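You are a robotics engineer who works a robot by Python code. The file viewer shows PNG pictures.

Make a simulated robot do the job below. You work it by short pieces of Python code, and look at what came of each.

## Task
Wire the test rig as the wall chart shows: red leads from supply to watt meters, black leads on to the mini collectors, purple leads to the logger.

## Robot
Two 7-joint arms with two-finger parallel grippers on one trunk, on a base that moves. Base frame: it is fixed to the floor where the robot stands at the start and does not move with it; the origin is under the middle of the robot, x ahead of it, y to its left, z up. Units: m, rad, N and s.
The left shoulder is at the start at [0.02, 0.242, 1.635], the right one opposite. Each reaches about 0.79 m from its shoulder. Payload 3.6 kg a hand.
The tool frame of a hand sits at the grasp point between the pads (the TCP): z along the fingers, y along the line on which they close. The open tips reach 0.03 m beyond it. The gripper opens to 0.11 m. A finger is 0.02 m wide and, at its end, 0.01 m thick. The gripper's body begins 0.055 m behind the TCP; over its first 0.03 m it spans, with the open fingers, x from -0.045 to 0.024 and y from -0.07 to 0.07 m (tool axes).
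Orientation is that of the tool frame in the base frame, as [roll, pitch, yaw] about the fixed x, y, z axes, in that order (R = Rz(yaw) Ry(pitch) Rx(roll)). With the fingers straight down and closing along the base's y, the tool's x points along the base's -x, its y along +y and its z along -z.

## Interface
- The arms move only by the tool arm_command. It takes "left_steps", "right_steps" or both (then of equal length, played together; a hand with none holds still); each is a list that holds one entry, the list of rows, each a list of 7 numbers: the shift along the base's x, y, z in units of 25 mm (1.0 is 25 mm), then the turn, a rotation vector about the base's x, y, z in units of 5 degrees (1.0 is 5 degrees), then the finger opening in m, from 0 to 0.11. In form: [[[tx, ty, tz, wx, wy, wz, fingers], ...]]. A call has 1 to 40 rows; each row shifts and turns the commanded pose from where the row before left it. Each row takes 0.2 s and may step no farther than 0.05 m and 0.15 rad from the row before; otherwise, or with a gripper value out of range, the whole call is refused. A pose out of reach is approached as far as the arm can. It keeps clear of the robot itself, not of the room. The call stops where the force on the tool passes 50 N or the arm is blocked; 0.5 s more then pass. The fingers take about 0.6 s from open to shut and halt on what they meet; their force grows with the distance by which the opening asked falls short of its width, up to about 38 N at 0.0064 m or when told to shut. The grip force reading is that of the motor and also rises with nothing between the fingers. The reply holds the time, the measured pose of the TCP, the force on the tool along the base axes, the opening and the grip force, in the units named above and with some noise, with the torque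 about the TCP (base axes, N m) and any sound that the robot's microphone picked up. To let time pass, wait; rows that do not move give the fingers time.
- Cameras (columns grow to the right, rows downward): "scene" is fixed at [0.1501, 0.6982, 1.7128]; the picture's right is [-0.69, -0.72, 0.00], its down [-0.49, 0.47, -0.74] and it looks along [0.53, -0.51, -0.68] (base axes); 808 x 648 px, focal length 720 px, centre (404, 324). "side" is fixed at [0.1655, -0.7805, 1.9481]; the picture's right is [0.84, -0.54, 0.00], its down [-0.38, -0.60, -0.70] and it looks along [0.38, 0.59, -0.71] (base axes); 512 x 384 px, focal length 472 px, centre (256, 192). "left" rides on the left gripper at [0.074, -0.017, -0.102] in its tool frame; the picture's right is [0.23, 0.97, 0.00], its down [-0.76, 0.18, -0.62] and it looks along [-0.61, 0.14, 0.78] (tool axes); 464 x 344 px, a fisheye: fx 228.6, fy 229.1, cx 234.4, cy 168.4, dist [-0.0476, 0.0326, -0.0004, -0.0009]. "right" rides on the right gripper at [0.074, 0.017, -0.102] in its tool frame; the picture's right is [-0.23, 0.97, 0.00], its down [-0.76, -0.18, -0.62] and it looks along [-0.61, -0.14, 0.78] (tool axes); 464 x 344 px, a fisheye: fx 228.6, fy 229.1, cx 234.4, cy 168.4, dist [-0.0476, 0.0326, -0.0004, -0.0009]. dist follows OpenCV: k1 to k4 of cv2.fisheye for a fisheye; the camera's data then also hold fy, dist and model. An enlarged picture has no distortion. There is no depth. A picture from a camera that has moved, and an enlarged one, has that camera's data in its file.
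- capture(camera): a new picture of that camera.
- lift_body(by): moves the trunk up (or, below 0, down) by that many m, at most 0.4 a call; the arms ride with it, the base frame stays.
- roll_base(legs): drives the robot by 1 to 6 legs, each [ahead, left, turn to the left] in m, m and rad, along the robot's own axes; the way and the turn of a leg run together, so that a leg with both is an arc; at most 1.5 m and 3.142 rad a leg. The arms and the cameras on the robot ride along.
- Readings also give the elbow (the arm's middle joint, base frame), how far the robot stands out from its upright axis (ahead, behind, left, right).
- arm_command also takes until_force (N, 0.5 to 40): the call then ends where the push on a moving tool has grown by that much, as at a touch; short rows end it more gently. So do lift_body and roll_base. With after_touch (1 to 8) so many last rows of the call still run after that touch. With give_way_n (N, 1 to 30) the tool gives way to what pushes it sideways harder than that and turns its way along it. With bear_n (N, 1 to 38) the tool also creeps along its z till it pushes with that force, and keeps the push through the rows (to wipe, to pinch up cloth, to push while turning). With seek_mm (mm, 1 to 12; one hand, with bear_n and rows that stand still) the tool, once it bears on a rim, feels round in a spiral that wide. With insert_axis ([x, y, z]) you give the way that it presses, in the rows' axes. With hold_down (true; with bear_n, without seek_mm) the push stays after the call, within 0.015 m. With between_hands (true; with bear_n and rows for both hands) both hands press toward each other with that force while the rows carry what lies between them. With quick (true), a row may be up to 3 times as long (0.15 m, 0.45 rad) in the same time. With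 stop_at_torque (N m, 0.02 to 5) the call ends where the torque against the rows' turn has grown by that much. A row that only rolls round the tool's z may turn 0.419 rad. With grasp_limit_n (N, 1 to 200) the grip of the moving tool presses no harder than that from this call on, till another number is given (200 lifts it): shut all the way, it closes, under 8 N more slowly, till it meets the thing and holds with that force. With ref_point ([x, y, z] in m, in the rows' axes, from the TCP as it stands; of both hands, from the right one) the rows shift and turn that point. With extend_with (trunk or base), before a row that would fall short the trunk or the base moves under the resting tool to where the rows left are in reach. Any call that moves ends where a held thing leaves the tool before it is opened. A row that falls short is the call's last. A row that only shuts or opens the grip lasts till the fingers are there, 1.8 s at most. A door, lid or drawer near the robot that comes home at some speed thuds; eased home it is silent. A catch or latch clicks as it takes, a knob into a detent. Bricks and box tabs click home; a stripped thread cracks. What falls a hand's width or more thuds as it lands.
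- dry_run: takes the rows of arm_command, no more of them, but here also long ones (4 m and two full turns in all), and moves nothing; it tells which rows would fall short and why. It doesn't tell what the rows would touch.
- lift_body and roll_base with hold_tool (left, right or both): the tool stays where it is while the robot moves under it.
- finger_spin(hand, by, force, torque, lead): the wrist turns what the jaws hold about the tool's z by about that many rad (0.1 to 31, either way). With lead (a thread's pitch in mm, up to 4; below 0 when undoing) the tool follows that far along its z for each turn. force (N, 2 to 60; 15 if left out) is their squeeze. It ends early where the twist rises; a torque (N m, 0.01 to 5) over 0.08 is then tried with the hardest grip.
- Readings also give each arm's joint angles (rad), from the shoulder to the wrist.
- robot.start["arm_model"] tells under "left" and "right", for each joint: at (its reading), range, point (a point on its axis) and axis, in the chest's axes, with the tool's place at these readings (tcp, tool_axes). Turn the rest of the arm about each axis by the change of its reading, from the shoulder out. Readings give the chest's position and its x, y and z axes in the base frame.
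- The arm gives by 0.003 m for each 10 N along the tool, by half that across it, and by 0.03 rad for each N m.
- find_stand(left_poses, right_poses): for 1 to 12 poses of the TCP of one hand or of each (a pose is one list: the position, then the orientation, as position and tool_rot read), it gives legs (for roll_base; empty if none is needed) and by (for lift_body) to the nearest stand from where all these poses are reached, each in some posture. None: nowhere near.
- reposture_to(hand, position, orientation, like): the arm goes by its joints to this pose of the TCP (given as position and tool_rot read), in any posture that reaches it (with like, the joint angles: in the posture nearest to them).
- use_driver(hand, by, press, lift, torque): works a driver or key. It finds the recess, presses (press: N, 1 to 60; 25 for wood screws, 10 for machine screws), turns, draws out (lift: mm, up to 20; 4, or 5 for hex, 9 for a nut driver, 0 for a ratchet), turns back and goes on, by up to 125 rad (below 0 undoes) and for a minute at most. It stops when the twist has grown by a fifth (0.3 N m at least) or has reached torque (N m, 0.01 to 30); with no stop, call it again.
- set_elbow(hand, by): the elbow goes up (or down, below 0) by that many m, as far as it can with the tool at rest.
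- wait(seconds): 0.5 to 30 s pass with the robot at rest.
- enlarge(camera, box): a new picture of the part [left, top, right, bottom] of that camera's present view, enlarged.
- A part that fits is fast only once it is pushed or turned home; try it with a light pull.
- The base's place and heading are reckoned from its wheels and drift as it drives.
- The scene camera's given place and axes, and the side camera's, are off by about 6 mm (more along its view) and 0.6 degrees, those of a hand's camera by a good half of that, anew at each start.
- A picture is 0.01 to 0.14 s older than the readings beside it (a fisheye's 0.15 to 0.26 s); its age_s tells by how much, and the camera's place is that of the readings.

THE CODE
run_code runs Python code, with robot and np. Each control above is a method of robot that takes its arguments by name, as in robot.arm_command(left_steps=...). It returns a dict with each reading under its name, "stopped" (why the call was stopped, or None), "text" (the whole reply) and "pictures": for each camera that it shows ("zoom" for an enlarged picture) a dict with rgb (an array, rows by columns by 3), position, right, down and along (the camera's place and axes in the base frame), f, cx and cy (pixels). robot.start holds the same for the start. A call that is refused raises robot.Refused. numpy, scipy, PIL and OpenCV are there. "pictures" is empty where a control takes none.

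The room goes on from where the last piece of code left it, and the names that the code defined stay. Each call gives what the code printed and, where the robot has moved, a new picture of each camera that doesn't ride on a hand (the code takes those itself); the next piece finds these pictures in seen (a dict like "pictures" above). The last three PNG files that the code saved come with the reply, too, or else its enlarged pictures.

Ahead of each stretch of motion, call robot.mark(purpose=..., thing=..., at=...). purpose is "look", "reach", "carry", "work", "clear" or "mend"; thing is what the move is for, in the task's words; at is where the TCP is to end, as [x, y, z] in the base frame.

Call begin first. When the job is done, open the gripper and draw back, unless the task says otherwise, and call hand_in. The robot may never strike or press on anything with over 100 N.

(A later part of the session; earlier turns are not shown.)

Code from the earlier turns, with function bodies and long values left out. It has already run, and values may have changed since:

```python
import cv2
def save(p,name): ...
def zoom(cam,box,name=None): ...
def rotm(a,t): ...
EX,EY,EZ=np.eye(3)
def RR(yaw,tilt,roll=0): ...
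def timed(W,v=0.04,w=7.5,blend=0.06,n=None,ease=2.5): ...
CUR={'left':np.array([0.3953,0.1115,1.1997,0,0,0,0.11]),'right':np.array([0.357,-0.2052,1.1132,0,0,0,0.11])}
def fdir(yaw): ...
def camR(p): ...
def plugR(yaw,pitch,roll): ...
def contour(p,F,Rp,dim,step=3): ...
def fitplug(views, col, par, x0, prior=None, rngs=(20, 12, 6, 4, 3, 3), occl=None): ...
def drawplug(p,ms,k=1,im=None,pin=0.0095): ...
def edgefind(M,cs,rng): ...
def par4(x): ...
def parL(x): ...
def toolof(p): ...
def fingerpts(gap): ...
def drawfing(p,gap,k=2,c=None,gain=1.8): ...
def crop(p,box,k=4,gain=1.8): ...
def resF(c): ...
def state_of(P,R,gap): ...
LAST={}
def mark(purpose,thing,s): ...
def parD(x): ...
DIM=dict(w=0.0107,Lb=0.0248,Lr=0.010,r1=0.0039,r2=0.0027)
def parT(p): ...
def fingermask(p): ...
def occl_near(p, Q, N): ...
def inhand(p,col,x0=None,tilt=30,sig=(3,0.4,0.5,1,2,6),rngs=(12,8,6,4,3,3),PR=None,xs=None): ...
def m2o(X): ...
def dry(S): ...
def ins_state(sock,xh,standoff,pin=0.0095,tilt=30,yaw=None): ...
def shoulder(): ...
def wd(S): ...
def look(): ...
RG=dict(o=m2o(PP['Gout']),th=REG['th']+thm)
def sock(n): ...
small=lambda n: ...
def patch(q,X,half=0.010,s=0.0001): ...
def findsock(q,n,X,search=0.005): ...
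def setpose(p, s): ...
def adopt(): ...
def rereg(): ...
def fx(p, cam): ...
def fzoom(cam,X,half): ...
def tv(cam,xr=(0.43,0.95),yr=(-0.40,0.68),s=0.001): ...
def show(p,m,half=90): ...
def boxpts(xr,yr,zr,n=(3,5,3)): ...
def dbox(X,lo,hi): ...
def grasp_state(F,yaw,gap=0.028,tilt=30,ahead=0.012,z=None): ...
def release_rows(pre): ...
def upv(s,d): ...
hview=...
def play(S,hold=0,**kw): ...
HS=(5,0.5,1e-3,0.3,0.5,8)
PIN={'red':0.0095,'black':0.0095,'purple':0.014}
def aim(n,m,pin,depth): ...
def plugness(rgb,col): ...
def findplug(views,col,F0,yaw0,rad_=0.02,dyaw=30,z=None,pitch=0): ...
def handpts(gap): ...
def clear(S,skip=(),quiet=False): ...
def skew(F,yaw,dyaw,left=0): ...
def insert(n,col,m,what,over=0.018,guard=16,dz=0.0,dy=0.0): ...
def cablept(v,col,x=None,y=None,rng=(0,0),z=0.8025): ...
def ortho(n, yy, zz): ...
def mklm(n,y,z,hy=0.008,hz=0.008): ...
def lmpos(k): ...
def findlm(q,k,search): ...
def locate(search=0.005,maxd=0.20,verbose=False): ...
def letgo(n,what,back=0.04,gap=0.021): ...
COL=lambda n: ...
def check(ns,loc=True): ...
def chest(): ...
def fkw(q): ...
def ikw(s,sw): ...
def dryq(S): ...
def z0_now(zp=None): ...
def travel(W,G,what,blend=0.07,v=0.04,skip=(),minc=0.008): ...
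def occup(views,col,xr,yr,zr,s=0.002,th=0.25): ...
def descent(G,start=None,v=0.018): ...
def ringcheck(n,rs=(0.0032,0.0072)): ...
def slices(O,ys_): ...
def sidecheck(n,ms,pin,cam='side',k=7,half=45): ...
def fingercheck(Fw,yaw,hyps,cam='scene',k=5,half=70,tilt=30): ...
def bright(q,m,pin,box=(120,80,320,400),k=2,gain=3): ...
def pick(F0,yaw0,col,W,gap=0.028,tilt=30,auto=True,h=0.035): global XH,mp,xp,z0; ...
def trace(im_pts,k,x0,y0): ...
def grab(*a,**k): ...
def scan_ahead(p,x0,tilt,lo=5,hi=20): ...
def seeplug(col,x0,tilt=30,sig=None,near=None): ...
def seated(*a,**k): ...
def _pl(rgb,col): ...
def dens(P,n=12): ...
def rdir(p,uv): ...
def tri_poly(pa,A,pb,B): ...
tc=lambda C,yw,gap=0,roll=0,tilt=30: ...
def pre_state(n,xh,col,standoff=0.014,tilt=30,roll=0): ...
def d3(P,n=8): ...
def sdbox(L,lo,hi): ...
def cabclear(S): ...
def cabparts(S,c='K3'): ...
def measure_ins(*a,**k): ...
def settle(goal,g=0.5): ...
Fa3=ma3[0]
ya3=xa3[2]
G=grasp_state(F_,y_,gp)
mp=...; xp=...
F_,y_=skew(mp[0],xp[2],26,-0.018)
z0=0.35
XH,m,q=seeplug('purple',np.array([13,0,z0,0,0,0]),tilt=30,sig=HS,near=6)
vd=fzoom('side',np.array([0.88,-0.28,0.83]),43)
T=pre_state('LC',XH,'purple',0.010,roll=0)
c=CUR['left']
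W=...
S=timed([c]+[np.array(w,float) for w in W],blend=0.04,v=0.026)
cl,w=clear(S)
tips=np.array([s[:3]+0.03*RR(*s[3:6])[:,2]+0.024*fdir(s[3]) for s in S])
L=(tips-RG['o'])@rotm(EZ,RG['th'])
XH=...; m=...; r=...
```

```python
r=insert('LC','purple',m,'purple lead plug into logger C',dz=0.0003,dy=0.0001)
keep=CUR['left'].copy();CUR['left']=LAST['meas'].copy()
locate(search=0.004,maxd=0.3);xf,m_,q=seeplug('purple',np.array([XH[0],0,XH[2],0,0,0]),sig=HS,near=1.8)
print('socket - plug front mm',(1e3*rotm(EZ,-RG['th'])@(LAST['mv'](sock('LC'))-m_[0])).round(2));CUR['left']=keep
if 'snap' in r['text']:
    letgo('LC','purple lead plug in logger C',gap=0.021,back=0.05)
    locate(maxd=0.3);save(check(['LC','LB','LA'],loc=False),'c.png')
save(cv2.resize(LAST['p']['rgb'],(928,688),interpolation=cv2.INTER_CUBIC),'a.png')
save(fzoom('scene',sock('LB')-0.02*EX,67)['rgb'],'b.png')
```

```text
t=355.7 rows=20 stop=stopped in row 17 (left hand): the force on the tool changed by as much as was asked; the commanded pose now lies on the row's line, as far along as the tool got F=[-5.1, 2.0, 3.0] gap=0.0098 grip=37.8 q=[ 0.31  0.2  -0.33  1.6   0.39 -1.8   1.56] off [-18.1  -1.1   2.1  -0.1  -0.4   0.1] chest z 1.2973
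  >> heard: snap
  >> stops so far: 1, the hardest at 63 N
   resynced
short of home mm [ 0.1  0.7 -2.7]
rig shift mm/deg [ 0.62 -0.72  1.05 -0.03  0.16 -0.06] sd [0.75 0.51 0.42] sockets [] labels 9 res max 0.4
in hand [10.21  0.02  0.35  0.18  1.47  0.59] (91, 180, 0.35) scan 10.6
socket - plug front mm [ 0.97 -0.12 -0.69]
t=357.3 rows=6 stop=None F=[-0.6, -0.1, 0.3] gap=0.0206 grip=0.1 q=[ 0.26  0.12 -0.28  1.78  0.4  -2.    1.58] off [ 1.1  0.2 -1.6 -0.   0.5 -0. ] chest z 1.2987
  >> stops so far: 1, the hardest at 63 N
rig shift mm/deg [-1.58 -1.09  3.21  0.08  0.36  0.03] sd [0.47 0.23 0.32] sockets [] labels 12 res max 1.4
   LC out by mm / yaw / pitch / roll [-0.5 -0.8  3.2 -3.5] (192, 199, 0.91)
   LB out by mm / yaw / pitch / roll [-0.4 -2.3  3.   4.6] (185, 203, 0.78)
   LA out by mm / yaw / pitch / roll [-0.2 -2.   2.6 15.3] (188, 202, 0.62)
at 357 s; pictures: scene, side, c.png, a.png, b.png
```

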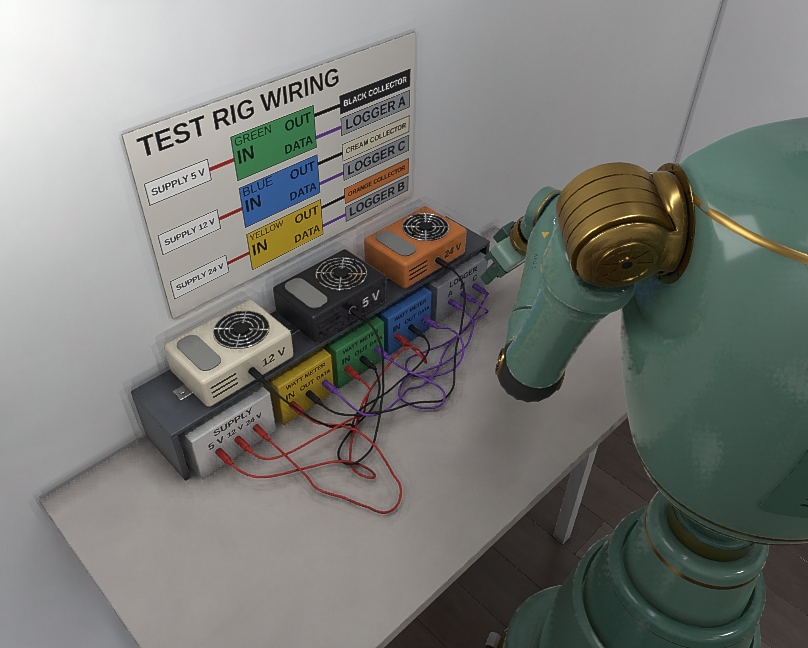

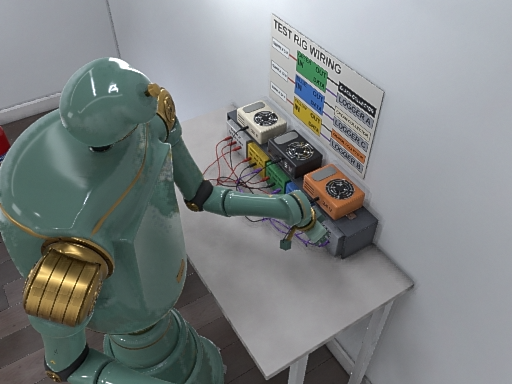

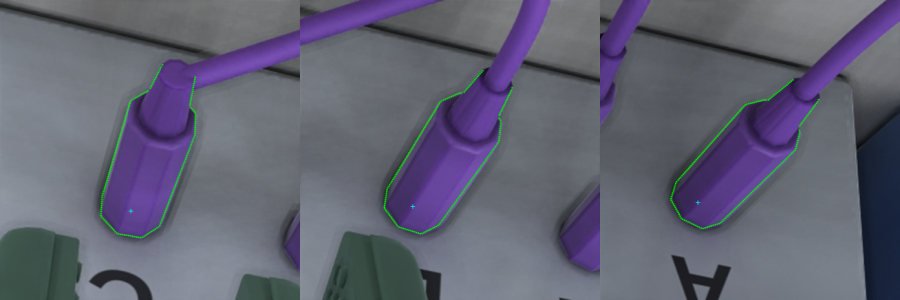

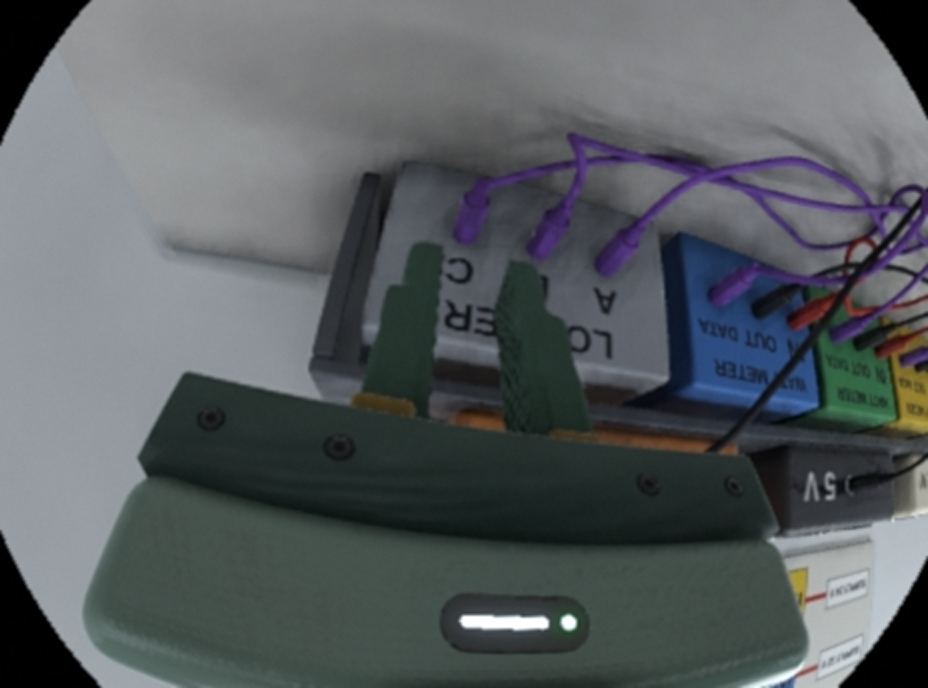

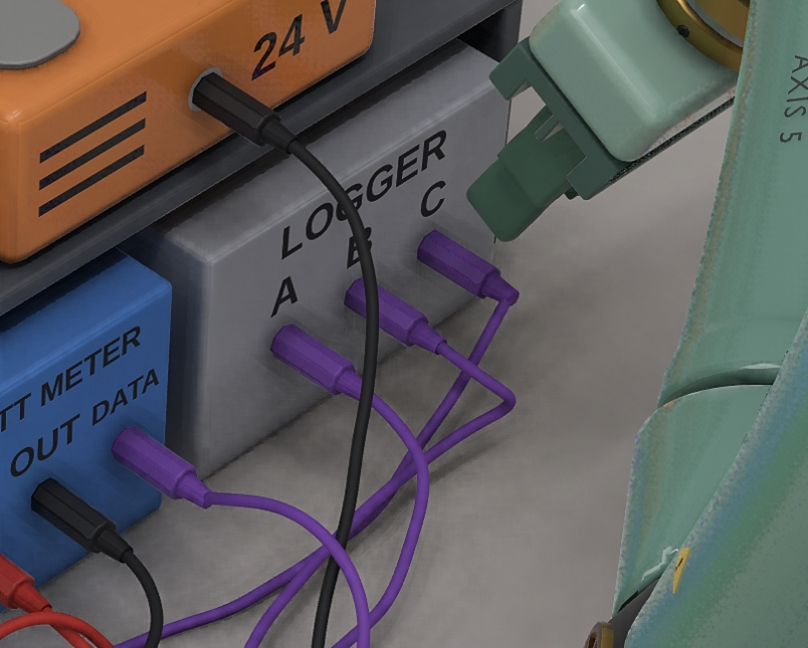

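```python
E=[0.61,-0.17,0.965,-15,25,0,0.11]
r=travel([CUR['left']+[-0.04,-0.008,0.03,0,0,0,0.02],E],None,('clear','wired test rig'),blend=0.06,v=0.04)
th=np.degrees(RG['th']);ims=[]
order=['S5','S12','S24','Yin','Yout','Ydata','Gin','Gout','Gdata','Bin','Bout','Bdata','LA','LB','LC','Ccream','Cblack','Corange']
for n in order:
    X=sock(n);v=fzoom('scene',X-0.015*fdir(th),67);col=COL(n)
    par=lambda x:(X-x[0]/1e3*fdir(th),plugR(th+x[1],x[2],x[3]),DIM)
    x,info,s=fitplug([v],col,par,np.zeros(4),prior=lambda x:x/np.array([5,1,1,20]),rngs=(8,6,4,3))
    print(n,col,'out mm %.1f'%x[0],info)
    im=cv2.resize(show(v,(X,plugR(th,0,x[3]),DIM),half=80),(240,240),interpolation=cv2.INTER_CUBIC).copy();cv2.putText(im,n,(4,232),0,0.7,(255,255,0),2);ims.append(im)
save(np.vstack([np.hstack(ims[i:i+6]) for i in (0,6,12)]),'a.png')
vs=fx(zoom('scene',[180,230,530,530]),'scene');save(cv2.resize(vs['rgb'],None,fx=1.8,fy=1.8,interpolation=cv2.INTER_CUBIC),'b.png')
save(fx(zoom('scene',[110,25,440,320]),'scene')['rgb'],'c.png')
```

```text
clear {'table': (0.082, 'finger', 0), 'rig': (0.0327, 'finger', 0), 'wall': (0.1927, 'finger', 0), 'plug': (0.0407, 'finger', 0)} wrist dist 0.324..0.418
t=359.2 rows=7 stop=None F=[0.9, 0.2, 0.0] gap=0.11 grip=0.0 q=[ 0.06 -0.05 -0.52  2.21  0.54 -2.47  1.68] off [ 0.8  0.8  0.2  0.2  0.3 -0.2] chest z 1.2961
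  >> stops so far: 1, the hardest at 63 N
S5 red out mm -0.5 (91, 91, 0.43)
S12 red out mm -0.3 (91, 91, 0.26)
S24 red out mm -0.6 (90, 90, 0.3)
Yin red out mm -0.3 (81, 90, 0.16)
Yout black out mm -0.9 (87, 88, 0.29)
Ydata purple out mm -0.5 (86, 86, 0.29)
Gin red out mm -0.3 (83, 83, 0.17)
Gout black out mm -0.9 (82, 82, 0.5)
Gdata purple out mm 0.1 (75, 83, 0.38)
Bin red out mm -0.2 (76, 78, 0.13)
Bout black out mm -0.7 (80, 80, 0.27)
Bdata purple out mm -0.1 (74, 74, 0.46)
LA purple out mm -0.0 (71, 75, 0.6)
LB purple out mm 0.0 (67, 74, 0.52)
LC purple out mm -0.0 (72, 74, 0.6)
Ccream black out mm -0.7 (62, 90, 0.37)
Cblack black out mm -0.7 (79, 83, 0.74)
Corange black out mm -0.6 (61, 75, 0.26)
at 359 s; pictures: scene, side, a.png, b.png, c.png
```

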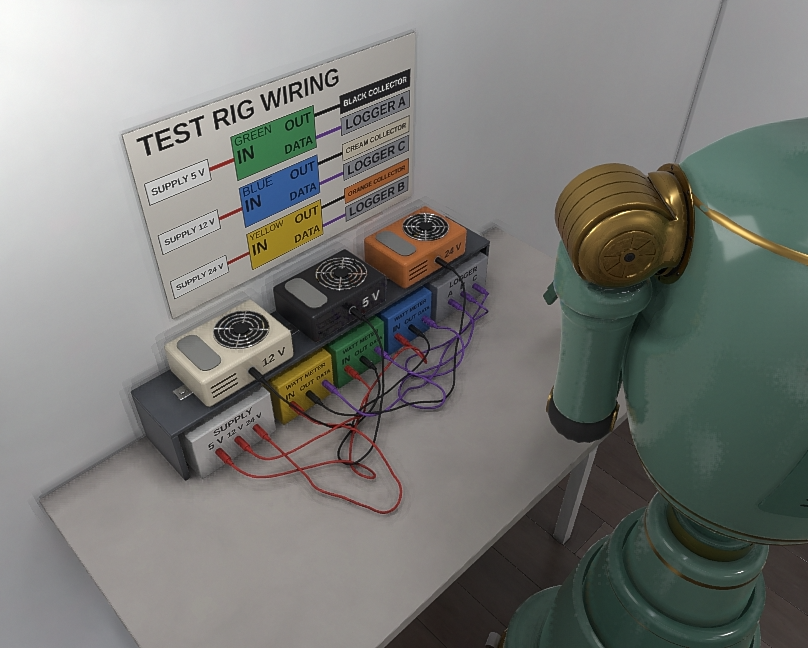

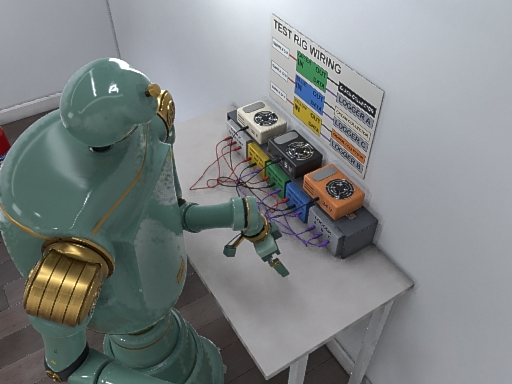

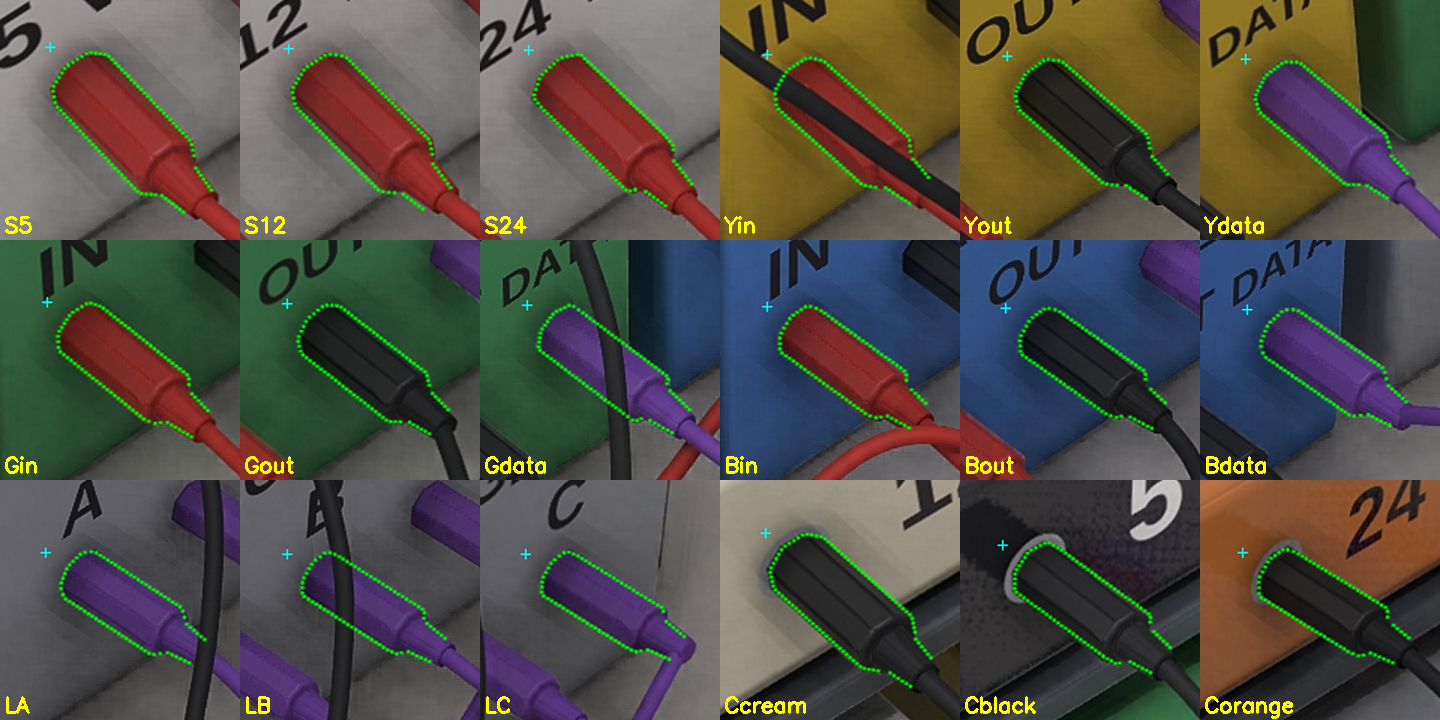

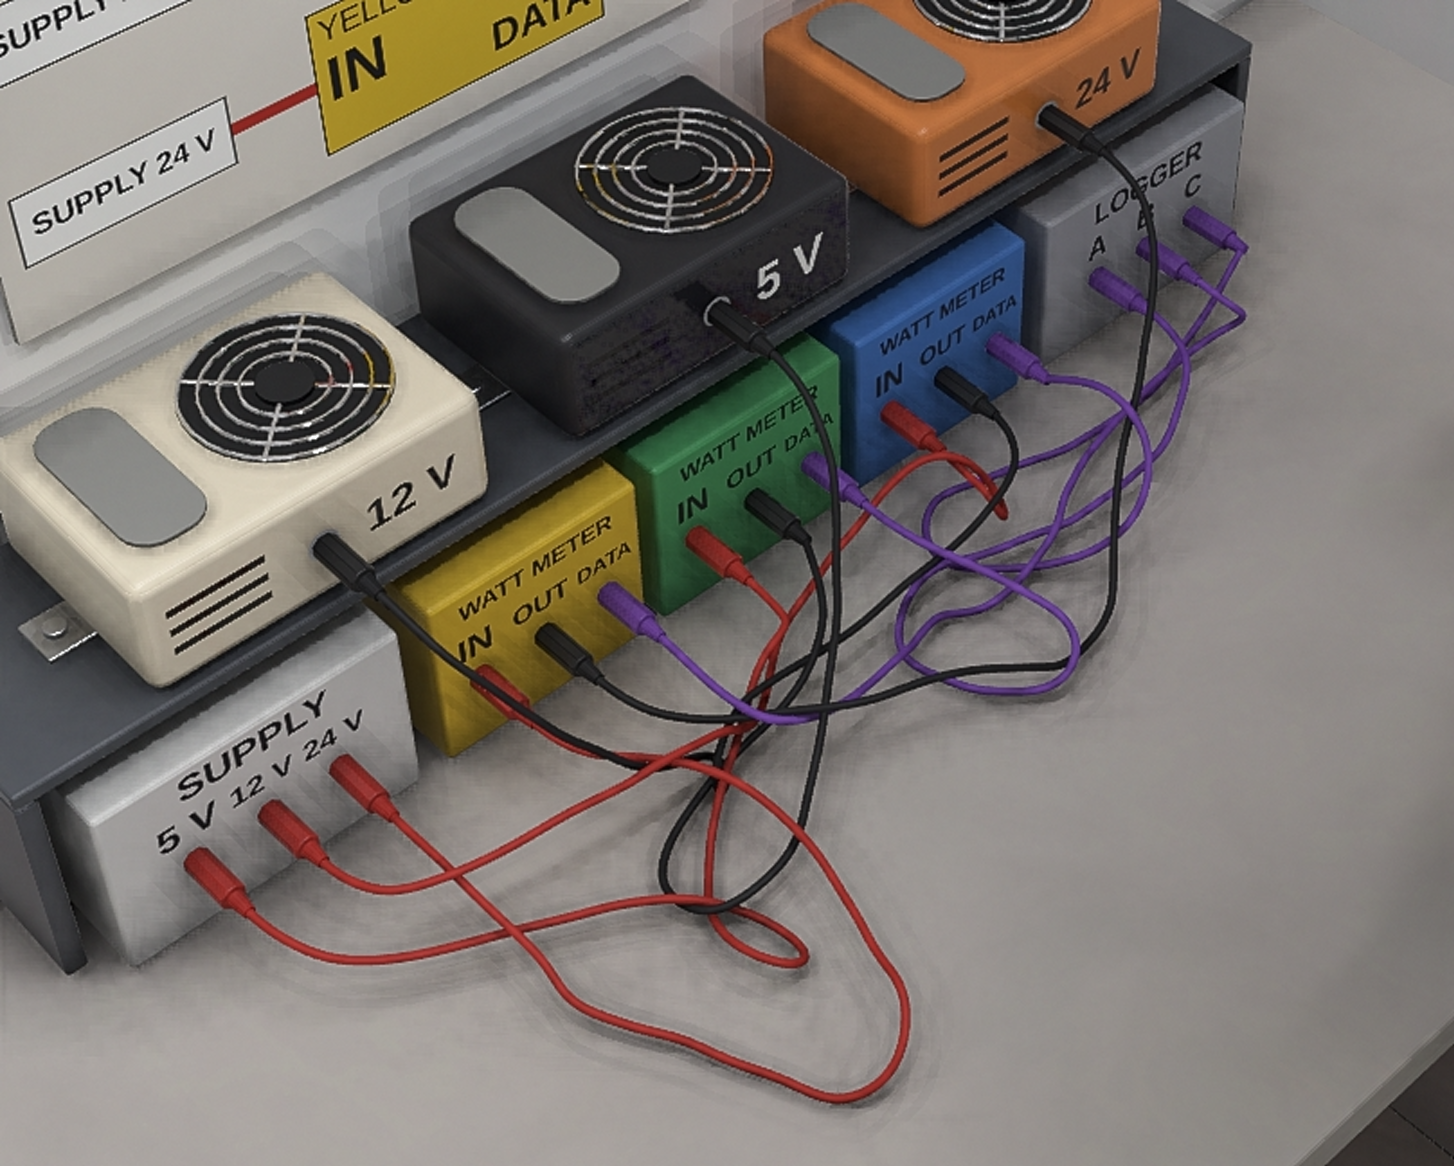

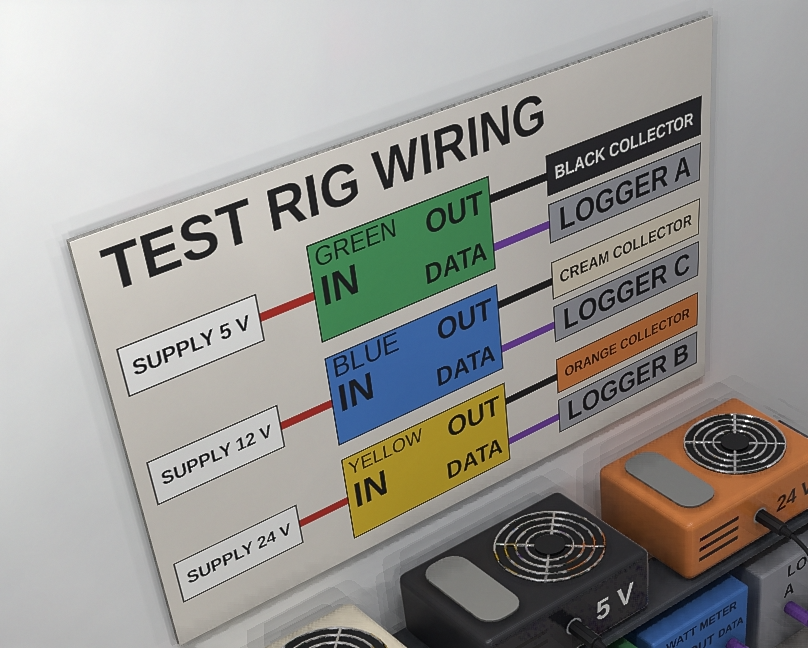

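Request:
hand_in()

```text
Handed in.
```

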